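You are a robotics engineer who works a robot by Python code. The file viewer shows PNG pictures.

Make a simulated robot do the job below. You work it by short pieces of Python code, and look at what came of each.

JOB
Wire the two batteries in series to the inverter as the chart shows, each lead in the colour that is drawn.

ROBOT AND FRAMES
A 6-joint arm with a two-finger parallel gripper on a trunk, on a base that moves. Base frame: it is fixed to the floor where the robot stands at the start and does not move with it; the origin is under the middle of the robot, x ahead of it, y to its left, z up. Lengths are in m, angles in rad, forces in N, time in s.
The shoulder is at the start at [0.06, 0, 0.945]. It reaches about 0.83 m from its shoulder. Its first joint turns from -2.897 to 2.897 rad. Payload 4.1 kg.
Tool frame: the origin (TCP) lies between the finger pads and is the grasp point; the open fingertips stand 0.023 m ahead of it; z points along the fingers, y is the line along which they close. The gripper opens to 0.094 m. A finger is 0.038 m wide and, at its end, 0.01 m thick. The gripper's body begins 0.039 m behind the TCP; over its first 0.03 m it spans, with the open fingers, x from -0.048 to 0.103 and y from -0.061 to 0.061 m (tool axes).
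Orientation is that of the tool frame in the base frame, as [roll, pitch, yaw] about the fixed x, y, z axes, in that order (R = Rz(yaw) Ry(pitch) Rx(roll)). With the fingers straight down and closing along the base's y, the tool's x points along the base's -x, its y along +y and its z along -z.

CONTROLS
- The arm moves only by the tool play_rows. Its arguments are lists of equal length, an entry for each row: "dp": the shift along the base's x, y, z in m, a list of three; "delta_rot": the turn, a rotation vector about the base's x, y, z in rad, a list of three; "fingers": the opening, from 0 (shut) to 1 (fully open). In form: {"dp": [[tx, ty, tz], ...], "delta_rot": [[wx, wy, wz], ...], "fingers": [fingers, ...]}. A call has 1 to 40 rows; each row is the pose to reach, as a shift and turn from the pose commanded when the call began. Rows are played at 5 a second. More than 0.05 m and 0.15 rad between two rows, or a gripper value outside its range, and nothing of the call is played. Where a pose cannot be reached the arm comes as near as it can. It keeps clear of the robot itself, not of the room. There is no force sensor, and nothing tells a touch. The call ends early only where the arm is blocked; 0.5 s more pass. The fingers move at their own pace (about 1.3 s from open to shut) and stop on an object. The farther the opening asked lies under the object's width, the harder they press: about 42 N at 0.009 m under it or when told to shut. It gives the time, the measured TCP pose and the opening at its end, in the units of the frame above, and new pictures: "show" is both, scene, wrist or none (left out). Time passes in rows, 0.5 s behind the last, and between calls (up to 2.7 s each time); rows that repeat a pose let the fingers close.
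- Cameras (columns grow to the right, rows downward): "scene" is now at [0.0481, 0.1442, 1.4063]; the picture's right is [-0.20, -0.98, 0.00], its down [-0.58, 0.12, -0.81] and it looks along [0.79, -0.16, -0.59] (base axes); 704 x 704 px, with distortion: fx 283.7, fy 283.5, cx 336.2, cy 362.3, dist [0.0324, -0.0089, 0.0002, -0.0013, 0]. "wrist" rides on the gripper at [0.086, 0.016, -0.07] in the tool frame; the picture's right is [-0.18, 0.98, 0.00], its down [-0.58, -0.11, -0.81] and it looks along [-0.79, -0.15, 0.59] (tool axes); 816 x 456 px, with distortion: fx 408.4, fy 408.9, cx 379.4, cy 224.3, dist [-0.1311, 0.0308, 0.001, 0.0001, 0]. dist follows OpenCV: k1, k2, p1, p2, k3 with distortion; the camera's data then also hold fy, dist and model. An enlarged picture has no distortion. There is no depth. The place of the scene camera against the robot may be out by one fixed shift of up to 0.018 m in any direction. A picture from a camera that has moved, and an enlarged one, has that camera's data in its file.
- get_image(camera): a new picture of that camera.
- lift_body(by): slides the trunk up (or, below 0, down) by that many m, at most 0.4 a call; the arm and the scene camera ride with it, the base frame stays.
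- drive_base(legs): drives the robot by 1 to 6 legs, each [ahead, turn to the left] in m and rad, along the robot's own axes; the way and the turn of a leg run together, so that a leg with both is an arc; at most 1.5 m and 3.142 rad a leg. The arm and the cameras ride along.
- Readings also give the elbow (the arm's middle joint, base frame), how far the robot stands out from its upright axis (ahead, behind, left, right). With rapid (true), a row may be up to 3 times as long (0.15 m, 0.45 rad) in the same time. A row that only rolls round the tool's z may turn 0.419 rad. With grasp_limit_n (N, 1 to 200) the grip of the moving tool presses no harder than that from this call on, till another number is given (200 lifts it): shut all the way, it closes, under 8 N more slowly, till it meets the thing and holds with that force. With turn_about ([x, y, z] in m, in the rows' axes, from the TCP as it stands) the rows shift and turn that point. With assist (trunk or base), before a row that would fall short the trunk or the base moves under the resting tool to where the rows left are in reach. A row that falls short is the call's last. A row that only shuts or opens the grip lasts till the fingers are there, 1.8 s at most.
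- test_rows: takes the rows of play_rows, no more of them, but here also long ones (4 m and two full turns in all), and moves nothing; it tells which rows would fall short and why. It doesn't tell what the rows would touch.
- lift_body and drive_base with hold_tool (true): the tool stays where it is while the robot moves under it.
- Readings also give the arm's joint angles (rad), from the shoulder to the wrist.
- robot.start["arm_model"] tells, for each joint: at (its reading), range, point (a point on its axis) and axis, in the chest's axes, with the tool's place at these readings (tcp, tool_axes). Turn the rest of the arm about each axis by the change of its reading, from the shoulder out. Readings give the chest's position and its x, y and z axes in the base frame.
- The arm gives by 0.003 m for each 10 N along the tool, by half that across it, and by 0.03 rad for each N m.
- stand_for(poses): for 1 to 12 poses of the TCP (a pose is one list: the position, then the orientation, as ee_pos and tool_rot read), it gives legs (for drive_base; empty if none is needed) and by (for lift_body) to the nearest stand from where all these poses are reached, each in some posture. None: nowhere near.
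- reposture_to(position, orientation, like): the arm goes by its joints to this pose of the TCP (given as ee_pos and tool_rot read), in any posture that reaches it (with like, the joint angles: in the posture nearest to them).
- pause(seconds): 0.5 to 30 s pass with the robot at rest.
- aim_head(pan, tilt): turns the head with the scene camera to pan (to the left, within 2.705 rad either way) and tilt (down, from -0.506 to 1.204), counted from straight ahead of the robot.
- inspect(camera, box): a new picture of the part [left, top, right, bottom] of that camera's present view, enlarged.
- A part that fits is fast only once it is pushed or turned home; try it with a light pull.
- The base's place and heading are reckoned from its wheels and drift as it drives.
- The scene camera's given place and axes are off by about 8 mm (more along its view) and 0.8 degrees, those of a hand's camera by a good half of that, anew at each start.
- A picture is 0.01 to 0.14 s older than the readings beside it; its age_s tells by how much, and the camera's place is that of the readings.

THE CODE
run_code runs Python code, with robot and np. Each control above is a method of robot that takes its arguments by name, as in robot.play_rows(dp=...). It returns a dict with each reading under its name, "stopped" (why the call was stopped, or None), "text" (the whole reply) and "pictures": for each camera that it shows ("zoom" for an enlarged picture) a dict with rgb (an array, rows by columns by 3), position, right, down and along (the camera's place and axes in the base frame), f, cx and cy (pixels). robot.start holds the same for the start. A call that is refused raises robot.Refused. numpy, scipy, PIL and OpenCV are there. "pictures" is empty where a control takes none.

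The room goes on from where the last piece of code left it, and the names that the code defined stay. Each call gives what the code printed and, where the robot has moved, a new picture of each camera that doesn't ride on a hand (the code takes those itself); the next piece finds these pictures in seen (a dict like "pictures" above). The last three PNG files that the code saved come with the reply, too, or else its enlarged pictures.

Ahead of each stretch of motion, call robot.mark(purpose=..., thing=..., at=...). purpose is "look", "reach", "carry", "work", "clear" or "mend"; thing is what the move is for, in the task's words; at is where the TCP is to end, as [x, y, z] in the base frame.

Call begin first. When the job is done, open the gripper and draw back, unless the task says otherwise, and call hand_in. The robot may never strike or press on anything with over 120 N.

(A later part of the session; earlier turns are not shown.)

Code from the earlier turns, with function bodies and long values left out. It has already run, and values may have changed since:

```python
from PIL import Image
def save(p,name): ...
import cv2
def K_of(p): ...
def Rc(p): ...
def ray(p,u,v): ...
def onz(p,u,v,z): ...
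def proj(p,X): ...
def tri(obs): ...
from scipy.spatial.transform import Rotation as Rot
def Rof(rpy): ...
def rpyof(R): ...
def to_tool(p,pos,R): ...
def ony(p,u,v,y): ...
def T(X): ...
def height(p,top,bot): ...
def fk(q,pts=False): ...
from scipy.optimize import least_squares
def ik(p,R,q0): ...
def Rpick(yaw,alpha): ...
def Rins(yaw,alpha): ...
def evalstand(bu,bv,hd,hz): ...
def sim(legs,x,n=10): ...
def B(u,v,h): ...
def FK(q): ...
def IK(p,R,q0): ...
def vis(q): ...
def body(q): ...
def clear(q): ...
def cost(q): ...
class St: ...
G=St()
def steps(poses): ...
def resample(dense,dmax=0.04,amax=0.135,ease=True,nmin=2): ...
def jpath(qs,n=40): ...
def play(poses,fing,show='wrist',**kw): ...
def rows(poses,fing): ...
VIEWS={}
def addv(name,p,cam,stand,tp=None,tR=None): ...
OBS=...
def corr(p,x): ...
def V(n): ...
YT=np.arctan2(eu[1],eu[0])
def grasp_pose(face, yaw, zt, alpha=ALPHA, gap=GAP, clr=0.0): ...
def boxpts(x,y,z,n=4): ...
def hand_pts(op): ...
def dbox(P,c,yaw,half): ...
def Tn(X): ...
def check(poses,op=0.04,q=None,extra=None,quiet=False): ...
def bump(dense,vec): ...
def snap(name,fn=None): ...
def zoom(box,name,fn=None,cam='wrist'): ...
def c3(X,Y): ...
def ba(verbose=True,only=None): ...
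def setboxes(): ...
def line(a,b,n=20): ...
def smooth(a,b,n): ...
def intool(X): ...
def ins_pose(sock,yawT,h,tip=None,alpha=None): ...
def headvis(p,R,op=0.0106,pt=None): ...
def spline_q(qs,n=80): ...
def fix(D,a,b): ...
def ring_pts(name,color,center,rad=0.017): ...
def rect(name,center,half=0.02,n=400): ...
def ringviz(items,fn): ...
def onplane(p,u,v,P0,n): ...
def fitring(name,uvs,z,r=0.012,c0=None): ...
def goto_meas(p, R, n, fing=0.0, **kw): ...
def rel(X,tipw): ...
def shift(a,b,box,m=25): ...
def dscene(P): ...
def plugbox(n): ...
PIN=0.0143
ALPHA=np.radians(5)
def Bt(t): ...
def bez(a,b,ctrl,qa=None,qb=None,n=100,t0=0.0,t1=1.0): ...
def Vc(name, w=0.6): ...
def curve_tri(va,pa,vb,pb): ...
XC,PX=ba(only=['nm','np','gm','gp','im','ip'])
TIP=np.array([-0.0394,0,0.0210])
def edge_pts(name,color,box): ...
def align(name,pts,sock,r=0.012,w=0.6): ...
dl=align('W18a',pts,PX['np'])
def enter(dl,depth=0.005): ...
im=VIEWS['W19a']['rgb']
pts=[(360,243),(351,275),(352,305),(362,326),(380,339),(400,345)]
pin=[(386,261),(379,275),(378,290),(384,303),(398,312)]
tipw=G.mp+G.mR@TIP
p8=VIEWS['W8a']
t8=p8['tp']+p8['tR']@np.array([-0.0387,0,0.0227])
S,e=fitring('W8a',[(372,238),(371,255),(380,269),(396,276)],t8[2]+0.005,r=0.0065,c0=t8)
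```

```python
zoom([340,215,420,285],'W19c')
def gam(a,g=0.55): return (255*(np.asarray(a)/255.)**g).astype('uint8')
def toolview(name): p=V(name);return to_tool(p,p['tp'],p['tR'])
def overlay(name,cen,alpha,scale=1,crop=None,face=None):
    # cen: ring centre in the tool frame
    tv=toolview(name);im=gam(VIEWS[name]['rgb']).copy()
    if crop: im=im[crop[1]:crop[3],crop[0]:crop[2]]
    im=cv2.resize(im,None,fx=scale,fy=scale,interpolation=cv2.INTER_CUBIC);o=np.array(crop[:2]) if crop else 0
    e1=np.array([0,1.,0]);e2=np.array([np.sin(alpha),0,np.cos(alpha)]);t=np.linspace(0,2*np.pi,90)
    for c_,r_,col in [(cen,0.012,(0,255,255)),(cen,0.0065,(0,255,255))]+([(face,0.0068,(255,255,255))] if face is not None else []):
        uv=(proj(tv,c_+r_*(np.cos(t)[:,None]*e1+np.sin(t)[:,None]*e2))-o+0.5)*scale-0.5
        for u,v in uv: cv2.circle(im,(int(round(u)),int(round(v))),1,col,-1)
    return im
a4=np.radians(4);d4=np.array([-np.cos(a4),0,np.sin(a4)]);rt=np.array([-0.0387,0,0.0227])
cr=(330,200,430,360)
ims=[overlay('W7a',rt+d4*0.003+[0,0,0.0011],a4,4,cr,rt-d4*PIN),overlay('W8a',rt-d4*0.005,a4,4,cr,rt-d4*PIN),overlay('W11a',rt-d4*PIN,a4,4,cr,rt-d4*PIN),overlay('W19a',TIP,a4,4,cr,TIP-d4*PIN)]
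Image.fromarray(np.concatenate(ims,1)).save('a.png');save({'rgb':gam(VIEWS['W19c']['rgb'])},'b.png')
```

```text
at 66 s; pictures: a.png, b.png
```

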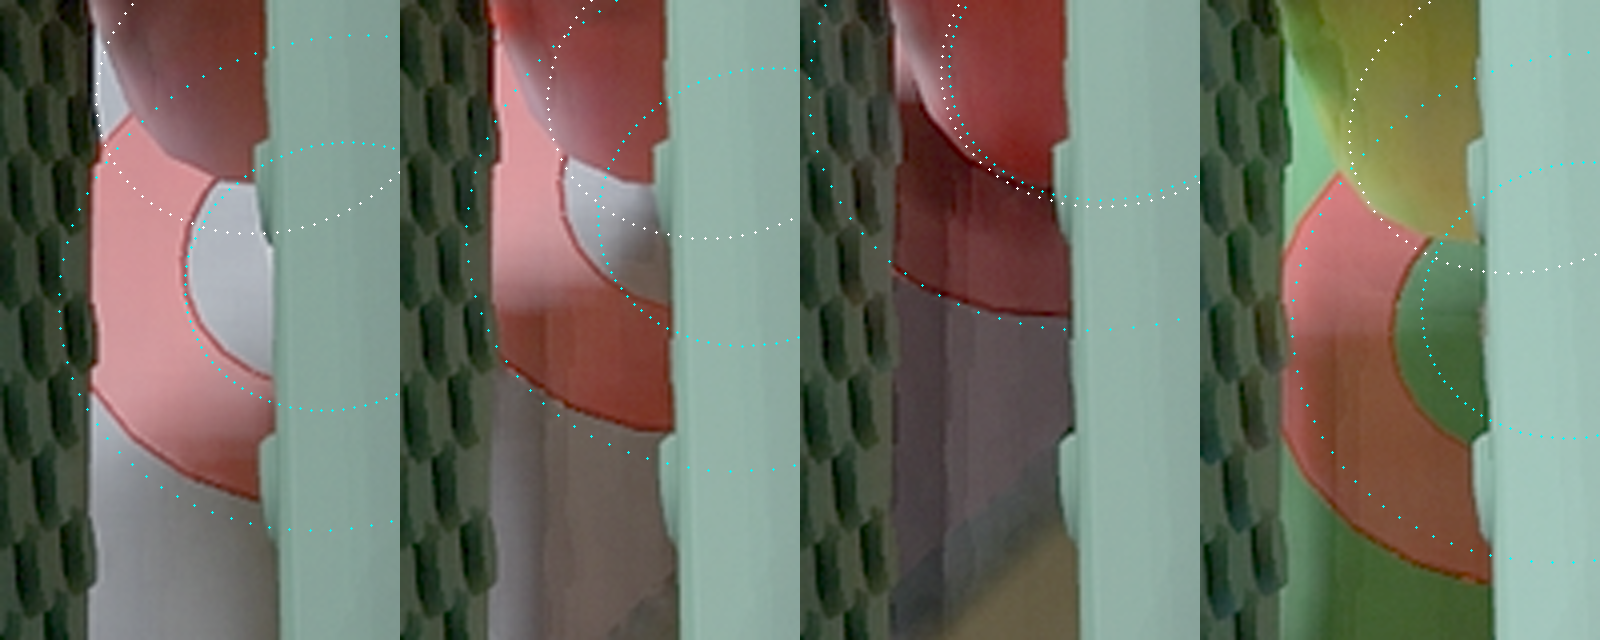

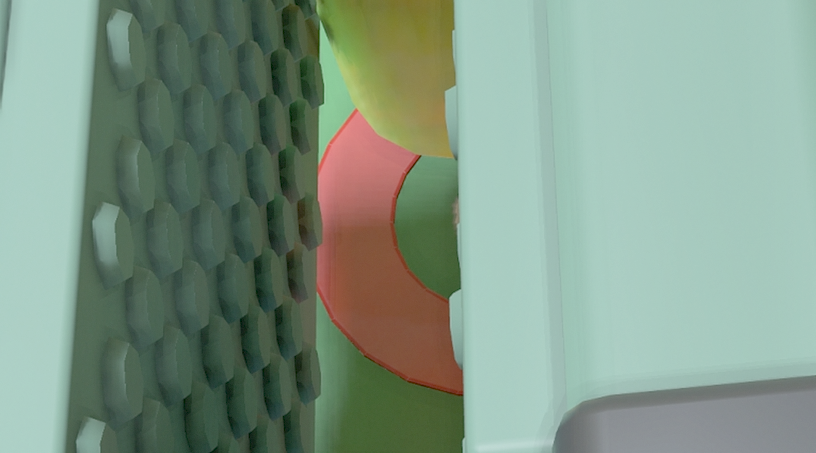

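```python
WV=[n for n,p in VIEWS.items() if p.get('cam')=='wrist' and 'tp' in p]
TT=[to_tool(VIEWS[n],VIEWS[n]['tp'],VIEWS[n]['tR']) for n in WV]
pos=np.array([t['position'] for t in TT]);print(pos.mean(0),pos.std(0))
rr=Rot.from_matrix([Rc(t) for t in TT]);MR=rr.mean().as_matrix();print((rr*rr.mean().inv()).as_rotvec().std(0));MP=pos.mean(0)
for n,t in list(zip(WV,TT))[-14:]: print(n,((t['position']-MP)*1000).round(1),VIEWS[n]['f'],VIEWS[n]['cx'],VIEWS[n]['cy'])
```

```text
[ 0.0858  0.0162 -0.0703] [0.0007 0.0006 0.0007]
[0.0017 0.0015 0.0008]
W12c [-1.  -0.9  0.5] 2635.6 404.1 157.0
W13 [-0.3  0.2 -0.9] 408.4 379.4 224.3
W13a [-0.3  0.2 -0.9] 922.5 369.2 439.5
W14 [-0.8  0.   0.4] 408.4 379.4 224.3
W14a [-0.8  0.   0.4] 959.1 316.8 509.7
W15 [ 0.2  1.2 -0.1] 408.4 379.4 224.3
W15a [ 0.2  1.2 -0.1] 813.6 374.9 339.9
W16a [ 0.9 -1.   1. ] 1070.0 406.3 358.6
W17 [ 1.6  0.1 -0.3] 408.4 379.4 224.3
W17b [ 1.6  0.1 -0.3] 1296.7 1045.2 755.3
W18 [0.2 0.4 1. ] 408.4 379.4 224.3
W18a [0.2 0.4 1. ] 949.8 381.9 224.9
W19a [ 0.2 -0.7  0.6] 949.8 381.9 224.9
W19c [ 0.2 -0.7  0.6] 2631.8 404.1 60.1
at 66 s; pictures: none, as the robot has not moved
```

```python
MP=np.array([0.0859,0.0161,-0.0702])
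def anchor(p):
    if p.get('anch') or p.get('cam')!='wrist': return
    Ri=Rc(p)@MR.T;R=Rot.from_matrix([Ri,p['tR']]).mean().as_matrix()
    t=0.5*(p['tp']+np.array(p['position'])-R@MP)
    p['tp'],p['tR']=t,R;p['position']=t+R@MP;p['right'],p['down'],p['along']=(R@MR).T;p['anch']=True
for n in WV: anchor(VIEWS[n])
def V(n): anchor(VIEWS[n]);return corr(VIEWS[n],XC)
OBS['gm'].append(('W18a',796,258))
XC,PX=ba(only=['nm','np','gm','gp','im','ip','r2tip','b1tip','b2tip'])
ims=[overlay('W7a',rt+d4*0.003+[0,0,0.0011],a4,4,cr,rt-d4*PIN),overlay('W8a',rt-d4*0.005,a4,4,cr,rt-d4*PIN),overlay('W11a',rt-d4*PIN,a4,4,cr,rt-d4*PIN),overlay('W19a',TIP,a4,4,cr,TIP-d4*PIN)]
Image.fromarray(np.concatenate(ims,1)).save('a.png')
```

```text
cost 33.1 x [ 0.0005 -0.0057 -0.0012  0.0006  0.0075  0.0031  0.0001  0.0096 -0.0071
  0.0138 -0.009  -0.0185  0.003   0.0063  0.0004] sd [0.0002 0.0005 0.0006 0.0015 0.0012 0.0011 0.0027 0.0025 0.0019 0.0031
 0.0032 0.0023 0.0015 0.0015 0.0029]
{'tip': array([0.0184, 0.0009, 0.0224]), 'step': array([0.0185, 0.0133, 0.0007]), 'co': array([ 0.0197,  0.0147, -0.0276]), 'ci': array([ 0.0192,  0.0041, -0.0273]), 'far': array([-0.0176,  0.0006,  0.0217]), 'b1': array([ 0.0261,  0.0394, -0.0483]), 'b2': array([ 0.026 ,  0.0217, -0.0482])}
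nm [0.3671 0.2476 0.0954] sd [0.6 0.8 0.8] [('Zb', [-0.6, -0.8]), ('Z1', [-0.8, 0.1]), ('W2b', [-0.7, 0.6]), ('W6b', [1.1, 0.9])]
np [0.3675 0.2097 0.0952] sd [0.6 0.7 0.8] [('Zb', [-0.8, 0.1]), ('Z1', [0.2, 0.6]), ('W2b', [0.2, 1.1]), ('W6b', [1.5, 1.4]), ('W13', [-0.2, -2.2])]
gp [0.3883 0.111  0.0952] sd [0.7 0.5 0.9] [('Zb', [-0.5, -0.7]), ('Z1', [-0.2, 0.0]), ('W2b', [0.6, 0.3]), ('S6b', [-1.9, 0.0])]
gm [0.3866 0.1487 0.095 ] sd [0.7 0.4 0.8] [('Zb', [0.1, -0.1]), ('Z1', [0.5, 0.6]), ('S6b', [0.3, 3.1]), ('W13', [-0.1, -1.0]), ('W18a', [0.8, -0.1])]
im [0.1808 0.2229 0.0708] sd [0.7 0.8 0.8] [('Zb', [0.9, 1.0]), ('Z1', [0.9, 1.1]), ('W13', [0.1, -0.6])]
ip [0.1661 0.169  0.0708] sd [0.7 0.6 0.7] [('Zb', [0.4, 0.6]), ('Z1', [1.0, 0.8]), ('W1', [-0.2, -0.3]), ('W13', [0.1, -0.5])]
r2tip [0.0352 0.039  0.007 ] sd [0.3 0.7 0.7] [('Zd', [-0.0, 0.7]), ('Z2', [-0.5, -0.4]), ('W1', [-0.6, 0.3]), ('W0', [0.4, 0.3]), ('W3a', [-0.7, -1.2]), ('W4a', [0.3, 1.2])]
b1tip [0.492  0.4257 0.0072] sd [1.2 1.7 0.9] [('W6b', [0.3, 0.9]), ('W2a', [-1.3, -0.5])]
b2tip [0.4253 0.4459 0.0072] sd [1.  1.8 0.9] [('W6b', [0.3, 0.1]), ('W2a', [-0.4, 0.3])]
at 66 s; pictures: a.png
```

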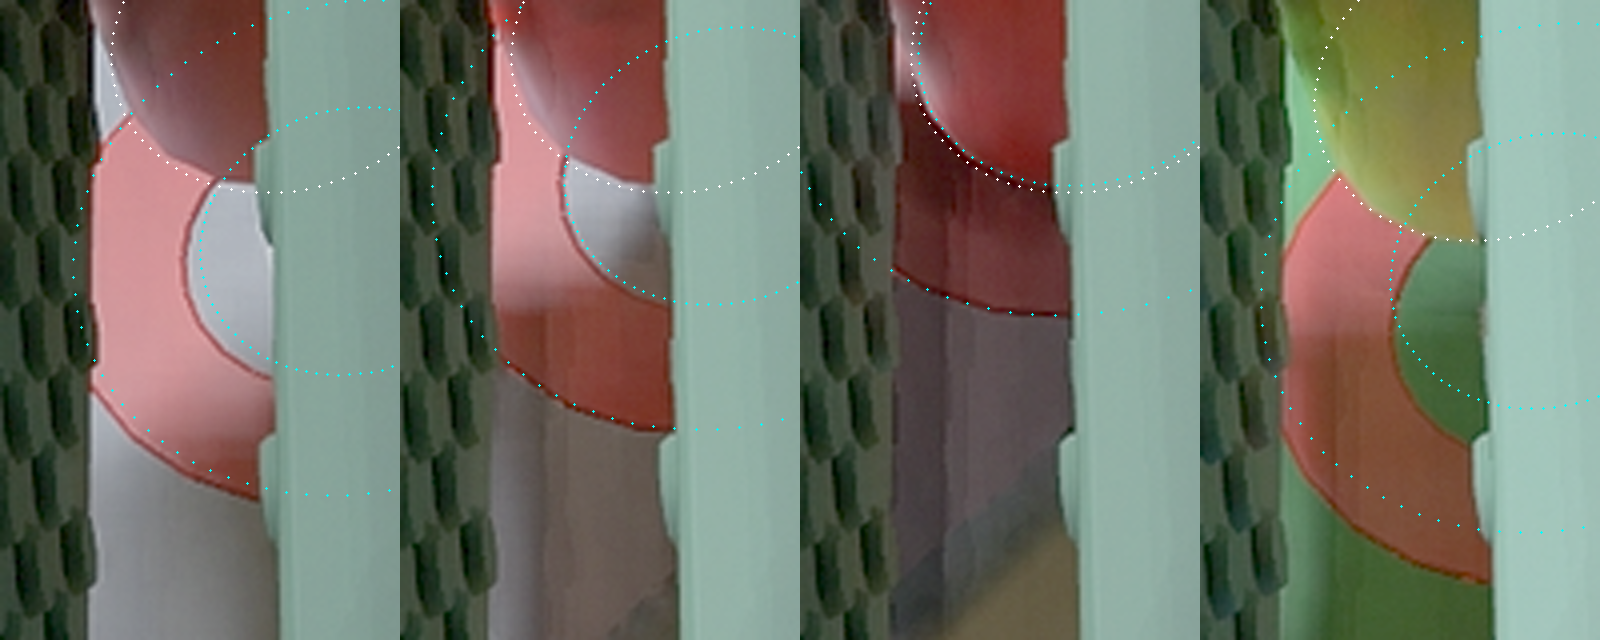

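```python
def align_t(name,pts,h,r=0.012):
    # h: height of the pin tip over the socket's surface; gives the world shift that puts the tip over the centre
    tv=toolview(name);up=G.R.T@np.array([0,0,1.]);P0=TIP-up*h
    X=np.array([G.R@(onplane(tv,u,v,P0,up)-P0) for u,v in pts])[:,:2]
    s=least_squares(lambda c:np.linalg.norm(X-c,axis=1)-r,[0,0],loss='soft_l1',f_scale=0.0002)
    dl=np.r_[s.x,-h];print('n',len(pts),'res',np.round(np.abs(s.fun).max()*1000,2),'along,lat,dz',rel(dl,np.zeros(3)));return dl
TIP=np.array([-0.0394,0,0.0207])
dl=align_t('W19c',[(357,109),(330,146),(317,185),(319,290),(338,325),(365,354),(408,379),(460,394)],0.0)
dl2=align_t('W19c',[(419,156),(401,185),(394,222),(402,258),(422,285),(447,300)],0.0,r=0.0065)
dl3=align_t('W18a',edge_pts('W18a','red',(355,268,398,364)),0.016)
robot.mark(purpose='mend',thing='yellow plug into green battery +',at=(G.p+dl+[0,0,-0.009]).tolist())
sh=0.5*(dl+dl2)*0.9
r=play([(G.p+[0,0,0.004],G.R),(G.p+[0,0,0.0068],G.R),(G.p+sh+[0,0,0.0068],G.R)],0.0,show='none')
zoom([340,215,420,285],'W20c')
im=overlay('W20c',TIP+d4*0.0015,a4,1,None,TIP-d4*PIN);Image.fromarray(im).save('a.png')
```

```text
n 8 res 0.16 along,lat,dz [-2.11  0.41 -0.  ]
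n 6 res 0.04 along,lat,dz [-2.13  0.12 -0.  ]
n 32 res 0.07 along,lat,dz [ -0.05   0.37 -16.  ]
t 66.9 stopped None T [0.3516 0.2037 0.1361] err mm [ 1.  -1.5 -2.1] rot [ 0.002 -0.004  0.002] open 0.0113 q [0.24 0.64 0.   1.85 2.49 0.92 0.38] chest [0.3824, 0.1596, 0.9432]
at 67 s; pictures: scene, a.png
```

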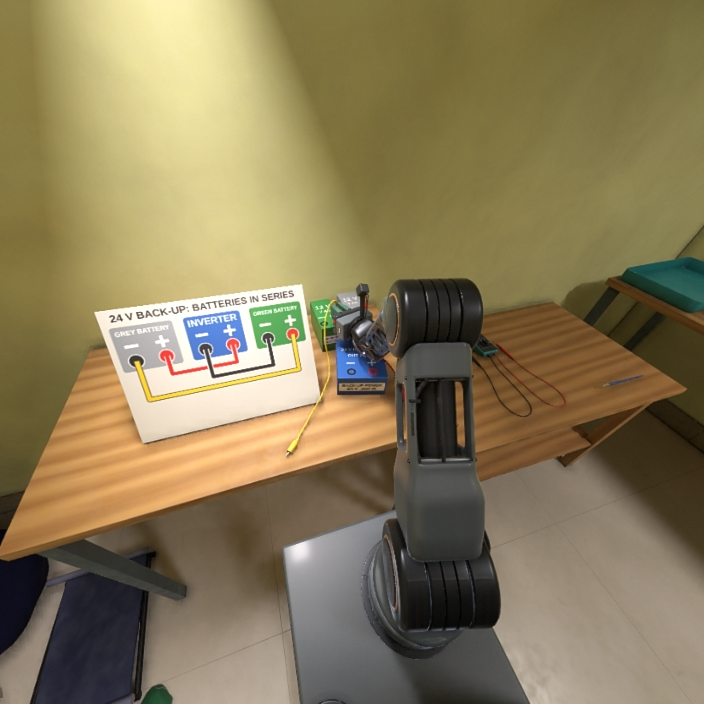

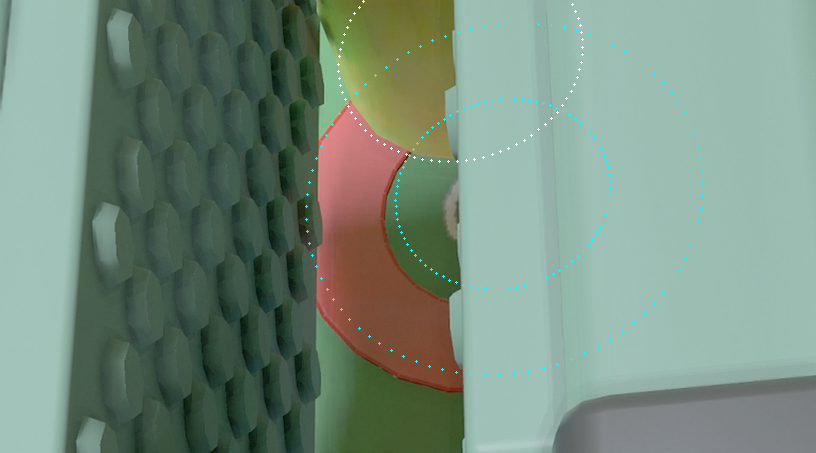

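```python
pts=[(349,101),(322,140),(319,298),(341,332),(380,367),(420,385),(460,392)];pin=[(409,154),(392,183),(384,218),(392,255),(415,283),(447,300)]
for h in (0,0.0015):
    align_t('W20c',pts,h);align_t('W20c',pin,h,r=0.0065)
r=robot.get_image(camera='wrist');print(r['text'])
zoom([340,215,420,285],'W20d');print(shift('W20c','W20d',(330,170,440,400)),VIEWS['W20d']['position'],VIEWS['W20c']['position'],VIEWS['W19c']['position'],VIEWS['W18a']['position'])
zoom([480,130,700,300],'W20e','a.png')
```

```text
n 7 res 0.17 along,lat,dz [-1.74 -0.17  0.  ]
n 6 res 0.06 along,lat,dz [-1.84 -0.44  0.  ]
n 7 res 0.21 along,lat,dz [-0.98 -0.52 -1.5 ]
n 6 res 0.05 along,lat,dz [-1.05 -0.71 -1.5 ]
taken
(-0.01, 0.01, 0.997) [ 0.962  -0.0509  1.0071] [ 0.9621 -0.0513  1.0068] [ 0.9623 -0.0497  1.0064] [ 0.9612 -0.0502  1.0227]
at 67 s; pictures: a.png
```

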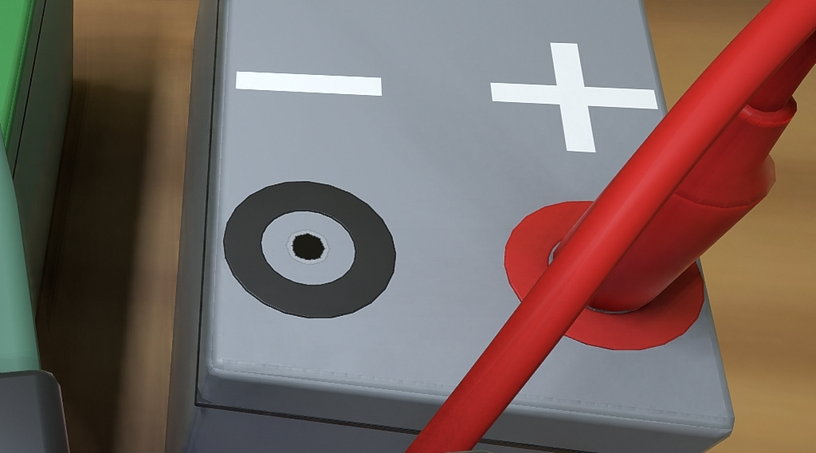

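```python
def bp(name,uv,h,R=None):
    R=G.R if R is None else R
    tv=toolview(name);up=R.T@np.array([0,0,1.]);P0=TIP-up*h;return R@(onplane(tv,*uv,P0,up)-P0)
def ringc(name,pts,h,r,R=None):
    X=np.array([bp(name,uv,h,R) for uv in pts])[:,:2];return least_squares(lambda c:np.linalg.norm(X-c,axis=1)-r,X.mean(0)*0).x
R19=VIEWS['W19a']['tR']
c19=ringc('W19c',[(419,156),(401,185),(394,222),(402,258),(422,285),(447,300)],0,0.0065,R19);m19=bp('W19a',(748,64),0,R19)[:2];print('ref',np.linalg.norm(c19-m19))
for h in(0,0.001,0.002):
    c20=ringc('W20c',pin,h,0.0065);print(h,np.linalg.norm(c20-bp('W20e',(236.5,80),h)[:2]),np.linalg.norm(c20-bp('W20e',(308,246.5),h)[:2]),np.linalg.norm(PX['gm']-PX['np']))
```

```text
ref 0.06994493791628185
0 0.06989336897721238 0.06321917582656425 0.06388074278093622
0.001 0.07045839505585673 0.06373808190913346 0.06388074278093622
0.002 0.07102351588626775 0.06425708313630797 0.06388074278093622
at 67 s; pictures: none, as the robot has not moved
```

```python
r=play([(G.p+[0,0,0.0025],G.R)]*2,0.0,show='none')
zoom([340,215,420,285],'W21c');zoom([480,130,700,300],'W21e','b.png')
im=overlay('W21c',TIP+d4*0.0025,a4,1,None,TIP-d4*PIN);Image.fromarray(im).save('a.png')
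print(shift('W20e','W21e',(210,170,410,330)),shift('W20c','W21c',(325,180,430,400),40),VIEWS['W21c']['position'])
```

```text
t 67.5 stopped None T [0.3525 0.2046 0.1396] err mm [ 2.  -0.8 -1.1] rot [ 0.002 -0.002  0.003] open 0.0113 q [0.24 0.62 0.   1.85 2.49 0.92 0.39] chest [0.3824, 0.1595, 0.9432]
(-5.41, 9.06, 0.906) (19.95, 23.7, 0.884) [ 0.9635 -0.051   1.0103]
at 68 s; pictures: scene, b.png, a.png
```

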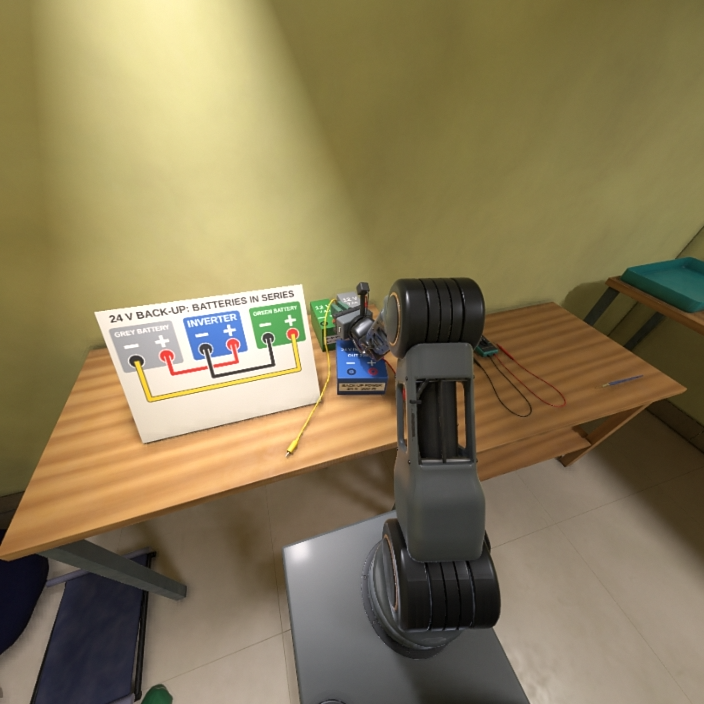

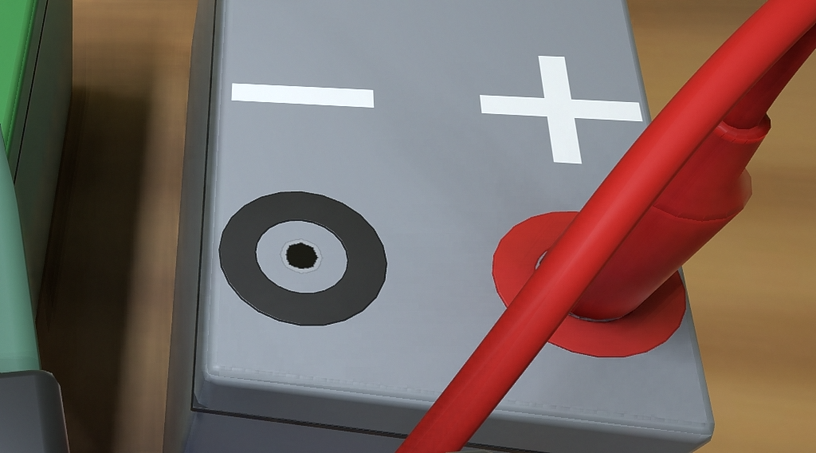

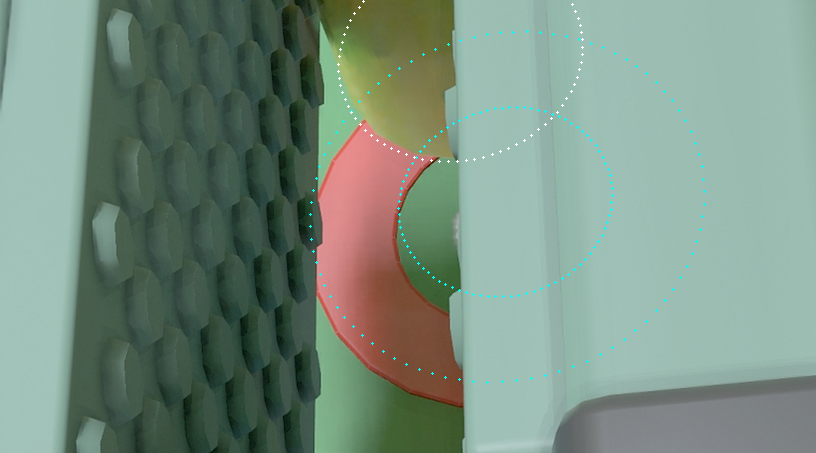

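```python
pin=[(437,158),(412,180),(398,208),(394,238),(402,272),(424,298),(447,313)];pts=[(364,121),(335,158),(319,196),(318,292),(340,335),(370,368),(412,393),(462,406)]
for h in(0.002,0.003,0.004):
    c21=ringc('W21c',pin,h,0.0065);print(h,np.linalg.norm(c21-bp('W21e',(232,92),h)[:2]),np.linalg.norm(c21-bp('W21e',(302,255.5),h)[:2]))
dl=align_t('W21c',pts,0.0027);dl2=align_t('W21c',pin,0.0027,r=0.0065)
sh=0.5*(dl+dl2)*[1,1,0]
r=play([(G.p+sh*0.7-[0,0,0.0005],G.R),(G.p+sh-[0,0,0.0015],G.R)],0.0,show='none')
zoom([340,215,420,285],'W22c');zoom([480,130,700,300],'W22e')
im=overlay('W22c',TIP+d4*0.0012,a4,1,None,TIP-d4*PIN);Image.fromarray(im).save('a.png')
print(shift('W21e','W22e',(210,180,400,335)),shift('W21e','W22e',(470,45,640,170)),VIEWS['W22c']['position'])
```

```text
0.002 0.06883146345160801 0.06241374882488522
0.003 0.06937785769006766 0.06292073685673885
0.004 0.06992434524164937 0.06342781811391415
n 8 res 0.09 along,lat,dz [-1.65  0.04 -2.7 ]
n 7 res 0.16 along,lat,dz [-1.67 -0.32 -2.7 ]
t 68.2 stopped None T [0.3492 0.2038 0.1391] err mm [ 0.4 -0.9 -0.1] rot [ 0.002 -0.002  0.004] open 0.0113 q [0.24 0.62 0.   1.86 2.49 0.92 0.38] chest [0.3824, 0.1596, 0.9432]
(0.94, -13.58, 0.985) (1.61, -13.76, 0.987) [ 0.9607 -0.0508  1.0096]
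at 68 s; pictures: scene, a.png
```

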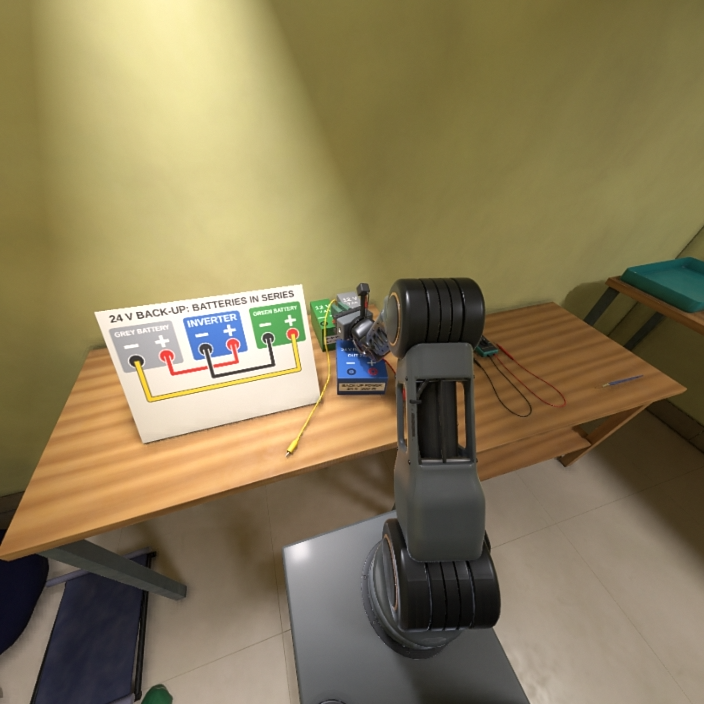

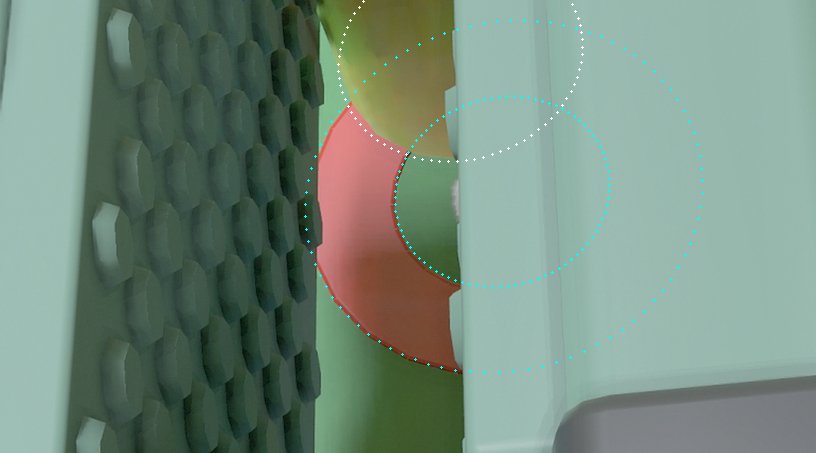

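```python
pin=[(409,154),(396,180),(393,207),(400,240),(420,270),(455,288)]
for h in(0.001,0.002,0.003):
    c22=ringc('W22c',pin,h,0.0065);print(h,np.linalg.norm(c22-bp('W22e',(232.7,78.3),h)[:2]),np.linalg.norm(c22-bp('W22e',(303,242),h)[:2]),rel(np.r_[c22,0],np.zeros(3)))
hz=G.R[:,2]*[1,1,0];hz/=np.linalg.norm(hz)
robot.mark(purpose='work',thing='yellow plug into green battery +',at=(G.p+[0,0,-0.016]).tolist())
p1=G.p+hz*0.0005
r=play([(p1-[0,0,z],G.R) for z in(0.0015,0.003,0.0045,0.006)],0.0,show='none')
zoom([340,215,420,285],'W23c');zoom([480,130,700,300],'W23e')
im=overlay('W23c',TIP-d4*0.0035,a4,1,None,TIP-d4*PIN);Image.fromarray(im).save('a.png');print(VIEWS['W23c']['position'])
```

```text
0.001 0.0694451437137176 0.06272172851832165 [-0.6 -0.1  0. ]
0.002 0.07000262719357361 0.06323138025078279 [-0.07 -0.28  0.  ]
0.003 0.07056019788480349 0.06374112104199738 [ 0.46 -0.46  0.  ]
t 69.3 stopped None T [0.3498 0.2044 0.1328] err mm [ 0.5 -0.5 -0.4] rot [ 0.003 -0.007  0.003] open 0.0113 q [0.24 0.64 0.   1.85 2.5  0.94 0.37] chest [0.3823, 0.1597, 0.9433]
[ 0.961  -0.0509  1.0039]
at 69 s; pictures: scene, a.png
```

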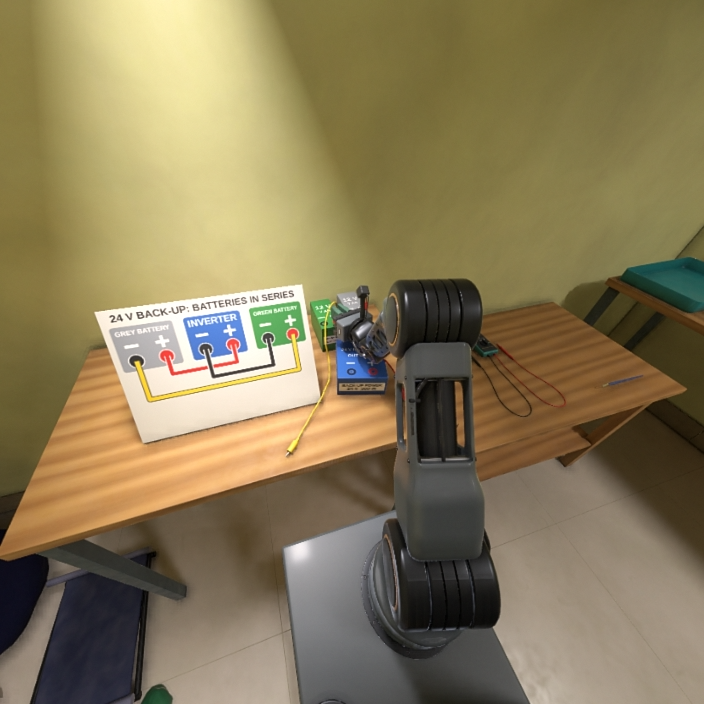

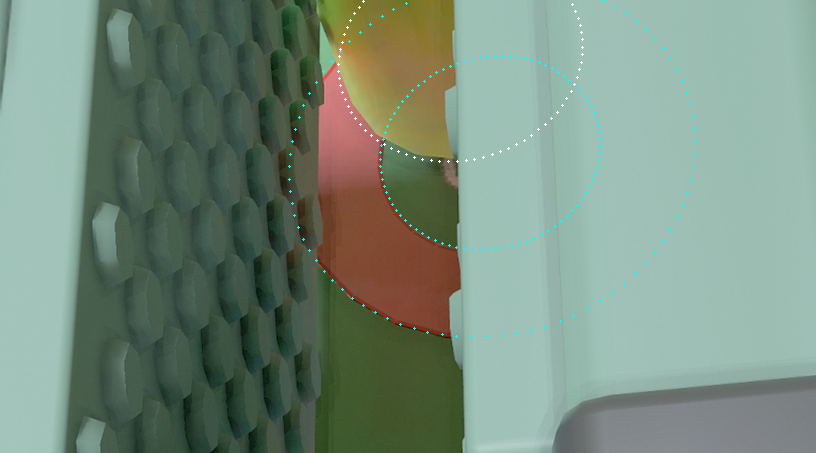

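```python
r=play([(G.p-[0,0,z],G.R) for z in(0.003,0.007,0.011,0.014,0.0162)],0.0,show='none')
zoom([340,200,420,270],'W24c');snap('W24','b.png')
im=overlay('W24c',TIP-d4*PIN,a4,1,None,None);Image.fromarray(im).save('a.png');print(VIEWS['W24c']['position'])
```

```text
t 70.5 stopped None T [0.3487 0.2037 0.1236] err mm [-0.7 -0.9  6.6] rot [ 0.001 -0.017 -0.   ] open 0.0113 q [0.24 0.67 0.   1.85 2.52 0.97 0.35] chest [0.381, 0.1603, 0.9448]
[ 0.9589 -0.0509  0.9931]
at 71 s; pictures: scene, b.png, a.png
```

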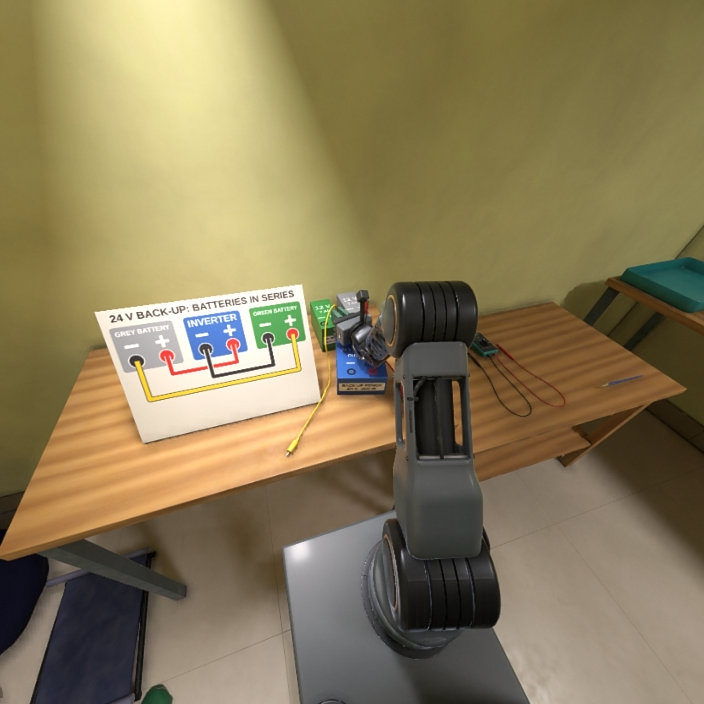

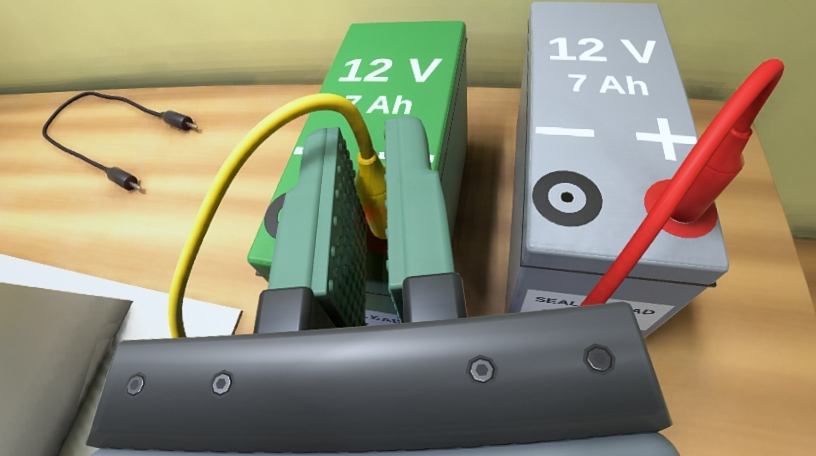

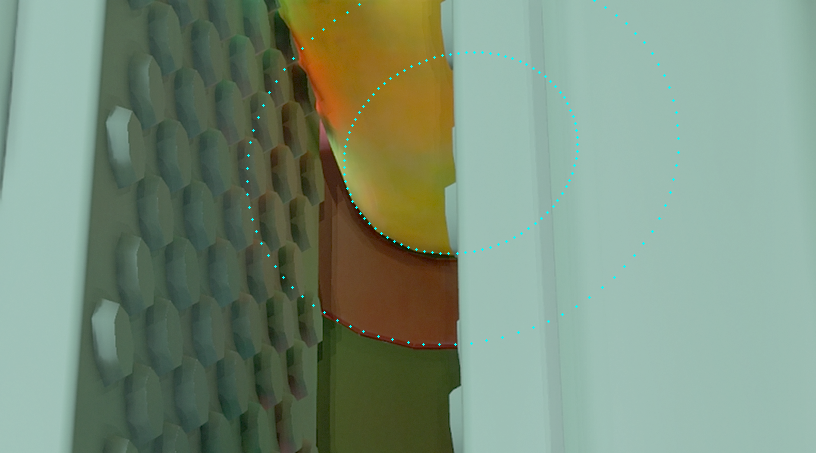

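```python
r=play([(G.p+[0,0,z],G.R) for z in(-0.0015,-0.0015,0.002,0.005,0.0072)],0.0,show='none')
zoom([340,200,420,270],'W25c')
Image.fromarray(np.concatenate([gam(VIEWS['W24c']['rgb'])[130:400,250:550],gam(VIEWS['W25c']['rgb'])[130:400,250:550]],1)).resize((1200,540)).save('a.png');print(VIEWS['W25c']['position'])
zoom([260,370,380,490],'S25','b.png','scene')
```

```text
t 71.7 stopped None T [0.349  0.2037 0.1238] err mm [-0.4 -1.  -0.4] rot [ 0.002 -0.006  0.004] open 0.0113 q [0.24 0.66 0.   1.85 2.51 0.96 0.36] chest [0.3829, 0.1594, 0.9447]
[ 0.9606 -0.0507  0.9941]
at 72 s; pictures: scene, a.png, b.png
```

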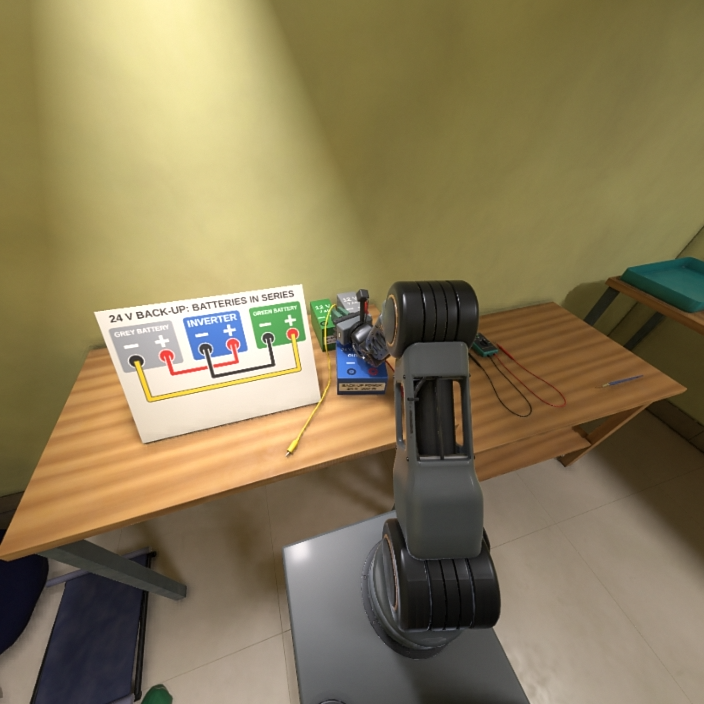

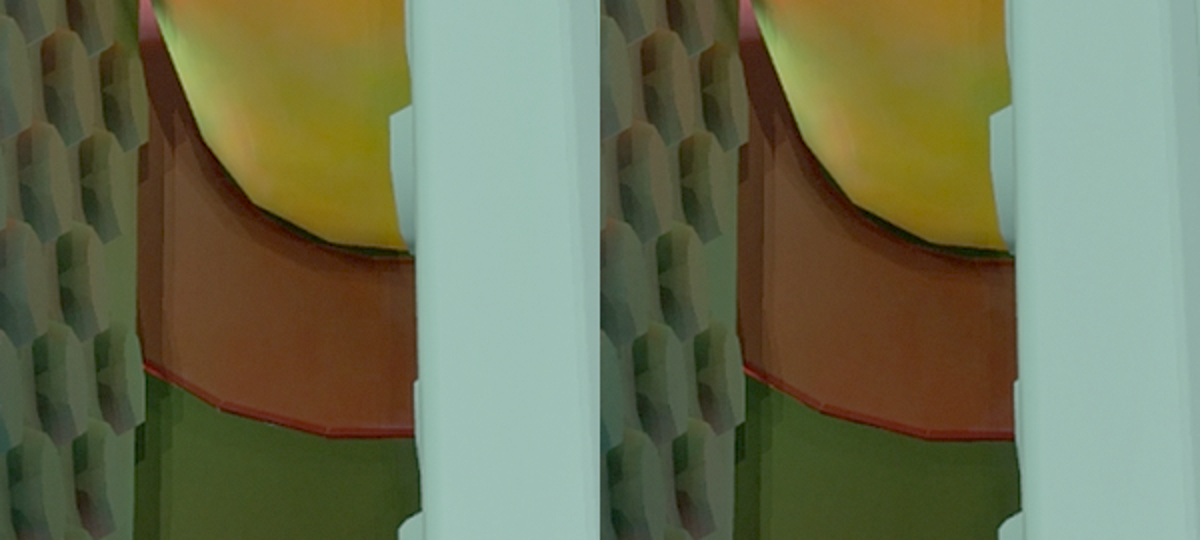

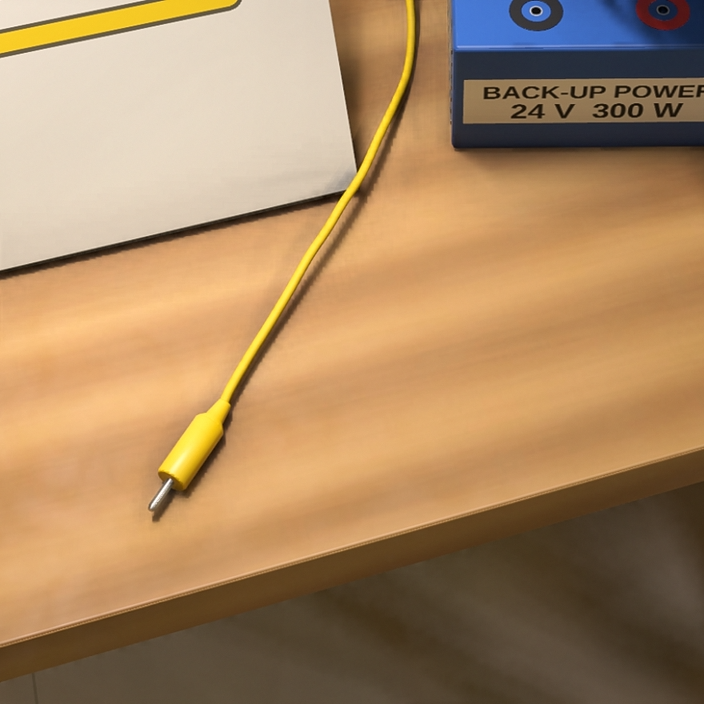

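```python
plugbox('np');zp=0.7858
tip=onz(V('S25'),151,510,zp);end=onz(V('S25'),226,402,zp);d=tip-end;L=np.linalg.norm(d);d/=L;yaw=np.arctan2(d[1],d[0]);print(T(tip),T(end),L,np.degrees(yaw-YT))
gp_,gR=grasp_pose(tip-d*PIN,yaw,0.7787,alpha=ALPHA,gap=0.008)
hp=gp_+[0,0,0.045];qh,e=IK(hp,gR,[-0.3,0.3,0,2,0.1,0.7,-2.1]);print(qh,e)
hz=G.R[:,2]*[1,1,0];hz/=np.linalg.norm(hz)
D=bez((G.p,G.R),(hp,gR),[G.p-hz*0.09+[0,0,0.02],Bt((0.2,0.18,0.27)),Bt((0.03,0.33,0.2)),hp+[0,0,0.05]],G.q,qh,t0=0.12,t1=0.95)
P=resample(D,dmax=0.03,amax=0.14);check(P,op=0.03)
print(np.array([T(p) for p,R in P[::3]]).round(3))
print(robot.test_rows(**rows(P[:40],0.3))['text'])
```

```text
[0.0308 0.4258 0.0068] [0.0682 0.3894 0.0068] 0.05218787756127256 135.87834233378203
[-0.3554  0.1846  0.      2.2023  0.1103  0.7961 -2.1002] 4.41103164036844e-11
rows 40 step [0.026 0.137] ikerr 0.0 maxdq [0.04 0.07 0.   0.08 0.13 0.05 0.09] qmin [-0.36  0.05  0.    1.89  0.11  0.8  -2.1 ] qmax [0.45 0.63 0.   2.2  2.5  1.26 0.35]
{('fing', 'plug_np'): (7, 0), ('fing', 'green'): (11, 0), ('hand', 'inv'): (13, 0), ('arm', 'inv'): (17, 0), ('fing', 'grey'): (21, 0), ('fing', 'inv'): (40, 0), ('hand', 'green'): (44, 0), ('fing', 'table'): (45, 39), ('hand', 'grey'): (49, 0)}
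[[0.34  0.202 0.127]
 [0.287 0.196 0.154]
 [0.258 0.199 0.17 ]
 [0.229 0.208 0.183]
 [0.2   0.221 0.192]
 [0.173 0.238 0.197]
 [0.147 0.258 0.196]
 [0.124 0.279 0.191]
 [0.104 0.302 0.182]
 [0.087 0.324 0.168]
 [0.073 0.347 0.151]
 [0.064 0.368 0.13 ]
 [0.061 0.385 0.104]
 [0.062 0.396 0.069]]
every row is in reach
at 72 s; pictures: scene
```

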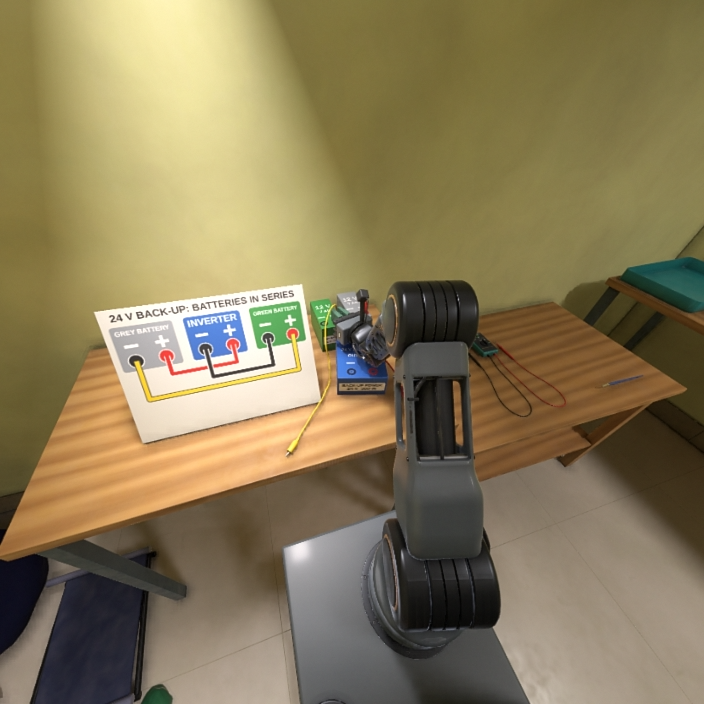

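```python
robot.mark(purpose='clear',thing='yellow plug in green battery +',at=P[2][0].tolist())
pn=(G.p,G.R)
r=play([pn,pn]+P[:3],[0.25]*2+[0.27]*3,show='none');snap('W26','a.png');zoom([230,20,600,230],'W26a','b.png')
robot.mark(purpose='reach',thing='yellow lead, second plug',at=gp_.tolist())
r=play(P[3:],0.33,show='none');snap('W27');zoom([270,20,560,200],'W27a','c.png')
```

```text
t 73.8 stopped None T [0.2957 0.1964 0.1489] err mm [-0.8  0.8  1. ] rot [-0.002  0.001 -0.   ] open 0.0254 q [0.3  0.5  0.   2.05 2.42 0.99 0.35] chest [0.3824, 0.1594, 0.945]
t 81.7 stopped None T [0.0628 0.3945 0.0693] err mm [ 0.8 -1.3  0. ] rot [-0.006  0.003 -0.001] open 0.0313 q [-0.35  0.18  0.    2.2   0.1   0.8  -2.1 ] chest [0.3823, 0.1597, 0.9445]
at 82 s; pictures: scene, a.png, b.png, c.png
```

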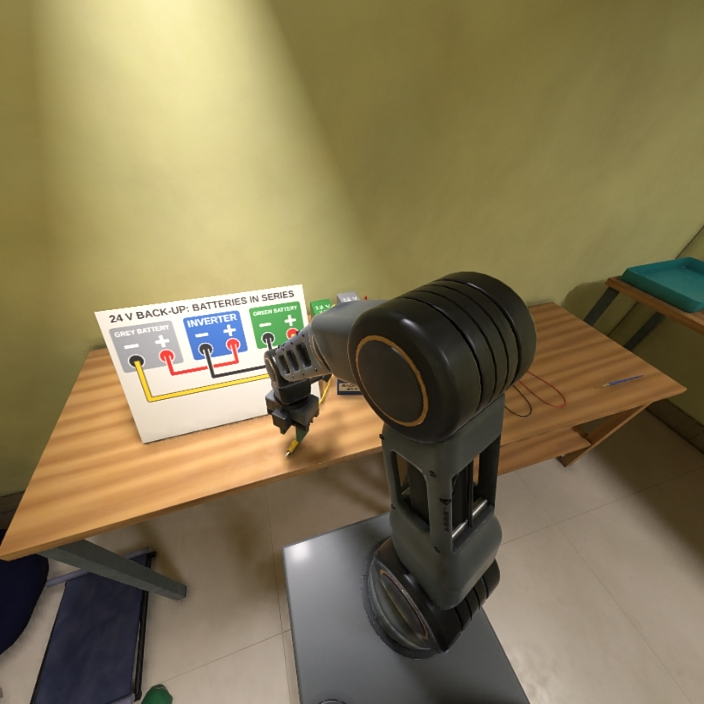

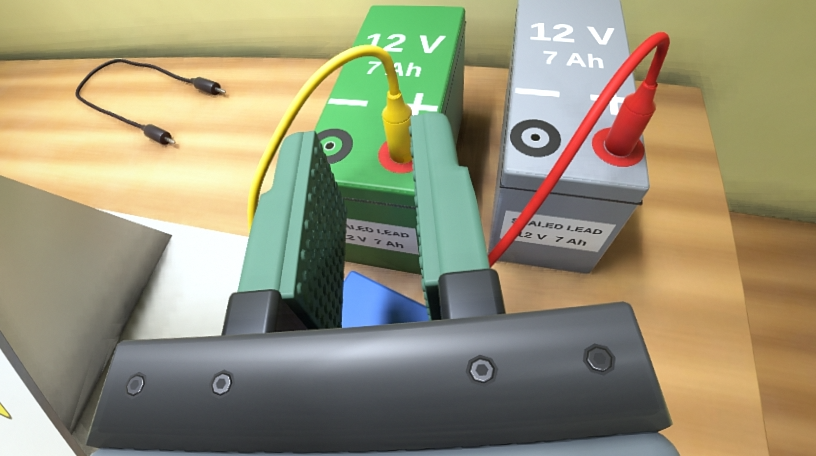

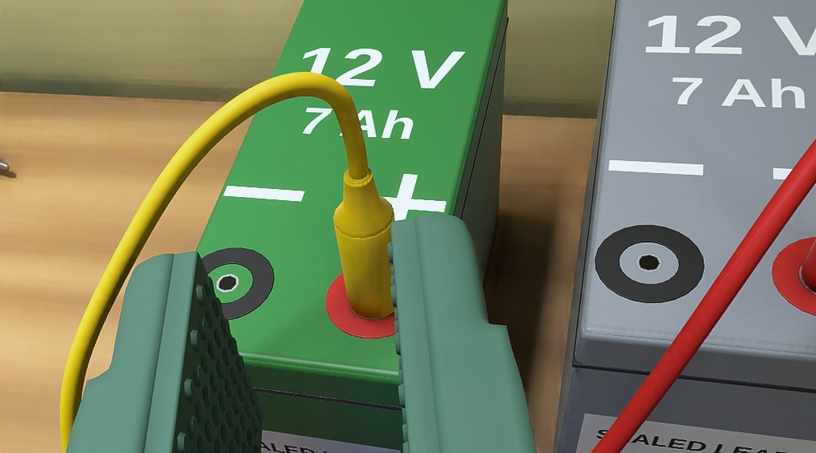

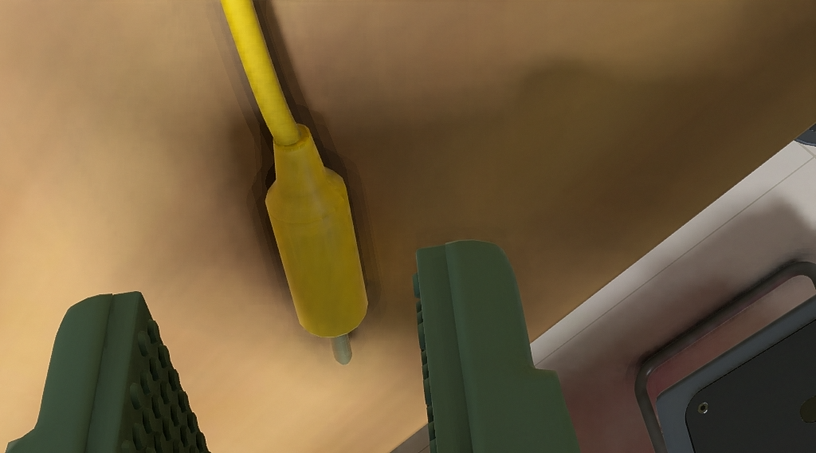

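```python
def Vc(name,w=0.5):
    p=V(name);pe=p['tp']*(1-w)+G.p*w;Re=Rot.from_rotvec(w*Rot.from_matrix(G.R@p['tR'].T).as_rotvec()).as_matrix()
    q=dict(p);q['position']=pe+Re@(p['position']-p['tp'])
    for k in('right','down','along'): q[k]=Re@p[k]
    return q
def plug_from(name,tuv,euv,zp=0.7858):
    vv=Vc(name,0.9);tip=onz(vv,*tuv,zp);end=onz(vv,*euv,zp);d=tip-end;L=np.linalg.norm(d);d/=L;yaw=np.arctan2(d[1],d[0]);print('tip',T(tip),'end',T(end),'L',round(L,4),'yaw',round(np.degrees(yaw-YT),1));return tip,d,yaw
tip,d,yaw=plug_from('W27a',(343.5,361),(291,135))
gp_,gR=grasp_pose(tip-d*PIN,yaw,0.7790,alpha=ALPHA,gap=0.008)
P=smooth((G.p,G.R),(gp_,gR),6);check(P,op=0.028)
r=play(P,0.29,show='none');zoom([270,60,520,280],'W28a','a.png')
r=play([(G.p,G.R)],[0.0],show='none');zoom([340,200,420,270],'W29c');zoom([250,130,530,320],'W29a','b.png')
Image.fromarray(overlay('W29c',TIP,a4,1,None,TIP-d4*PIN)).save('c.png')
```

```text
tip [0.0288 0.4282 0.0068] end [0.0658 0.3918 0.0068] L 0.0519 yaw 135.5
rows 6 step [0.011 0.002] ikerr 0.0 maxdq [0.   0.03 0.   0.01 0.01 0.03 0.  ] qmin [-0.36  0.19  0.    2.21  0.11  0.66 -2.11] qmax [-0.36  0.29  0.    2.23  0.13  0.79 -2.1 ]
{('fing', 'table'): (0, 5), ('hand', 'chart'): (43, 5)}
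t 83.2 stopped None T [0.0609 0.3966 0.0247] err mm [ 1.  -1.5  0.1] rot [-0.005  0.001  0.006] open 0.0271 q [-0.36  0.29  0.    2.23  0.12  0.66 -2.11] chest [0.3822, 0.1596, 0.9446]
t 84.2 stopped None T [0.0604 0.397  0.0246] err mm [ 0.6 -1.   0. ] rot [-0.008 -0.005 -0.004] open 0.0108 q [-0.37  0.28  0.    2.24  0.12  0.65 -2.09] chest [0.3822, 0.1596, 0.9445]
at 84 s; pictures: scene, a.png, b.png, c.png
```

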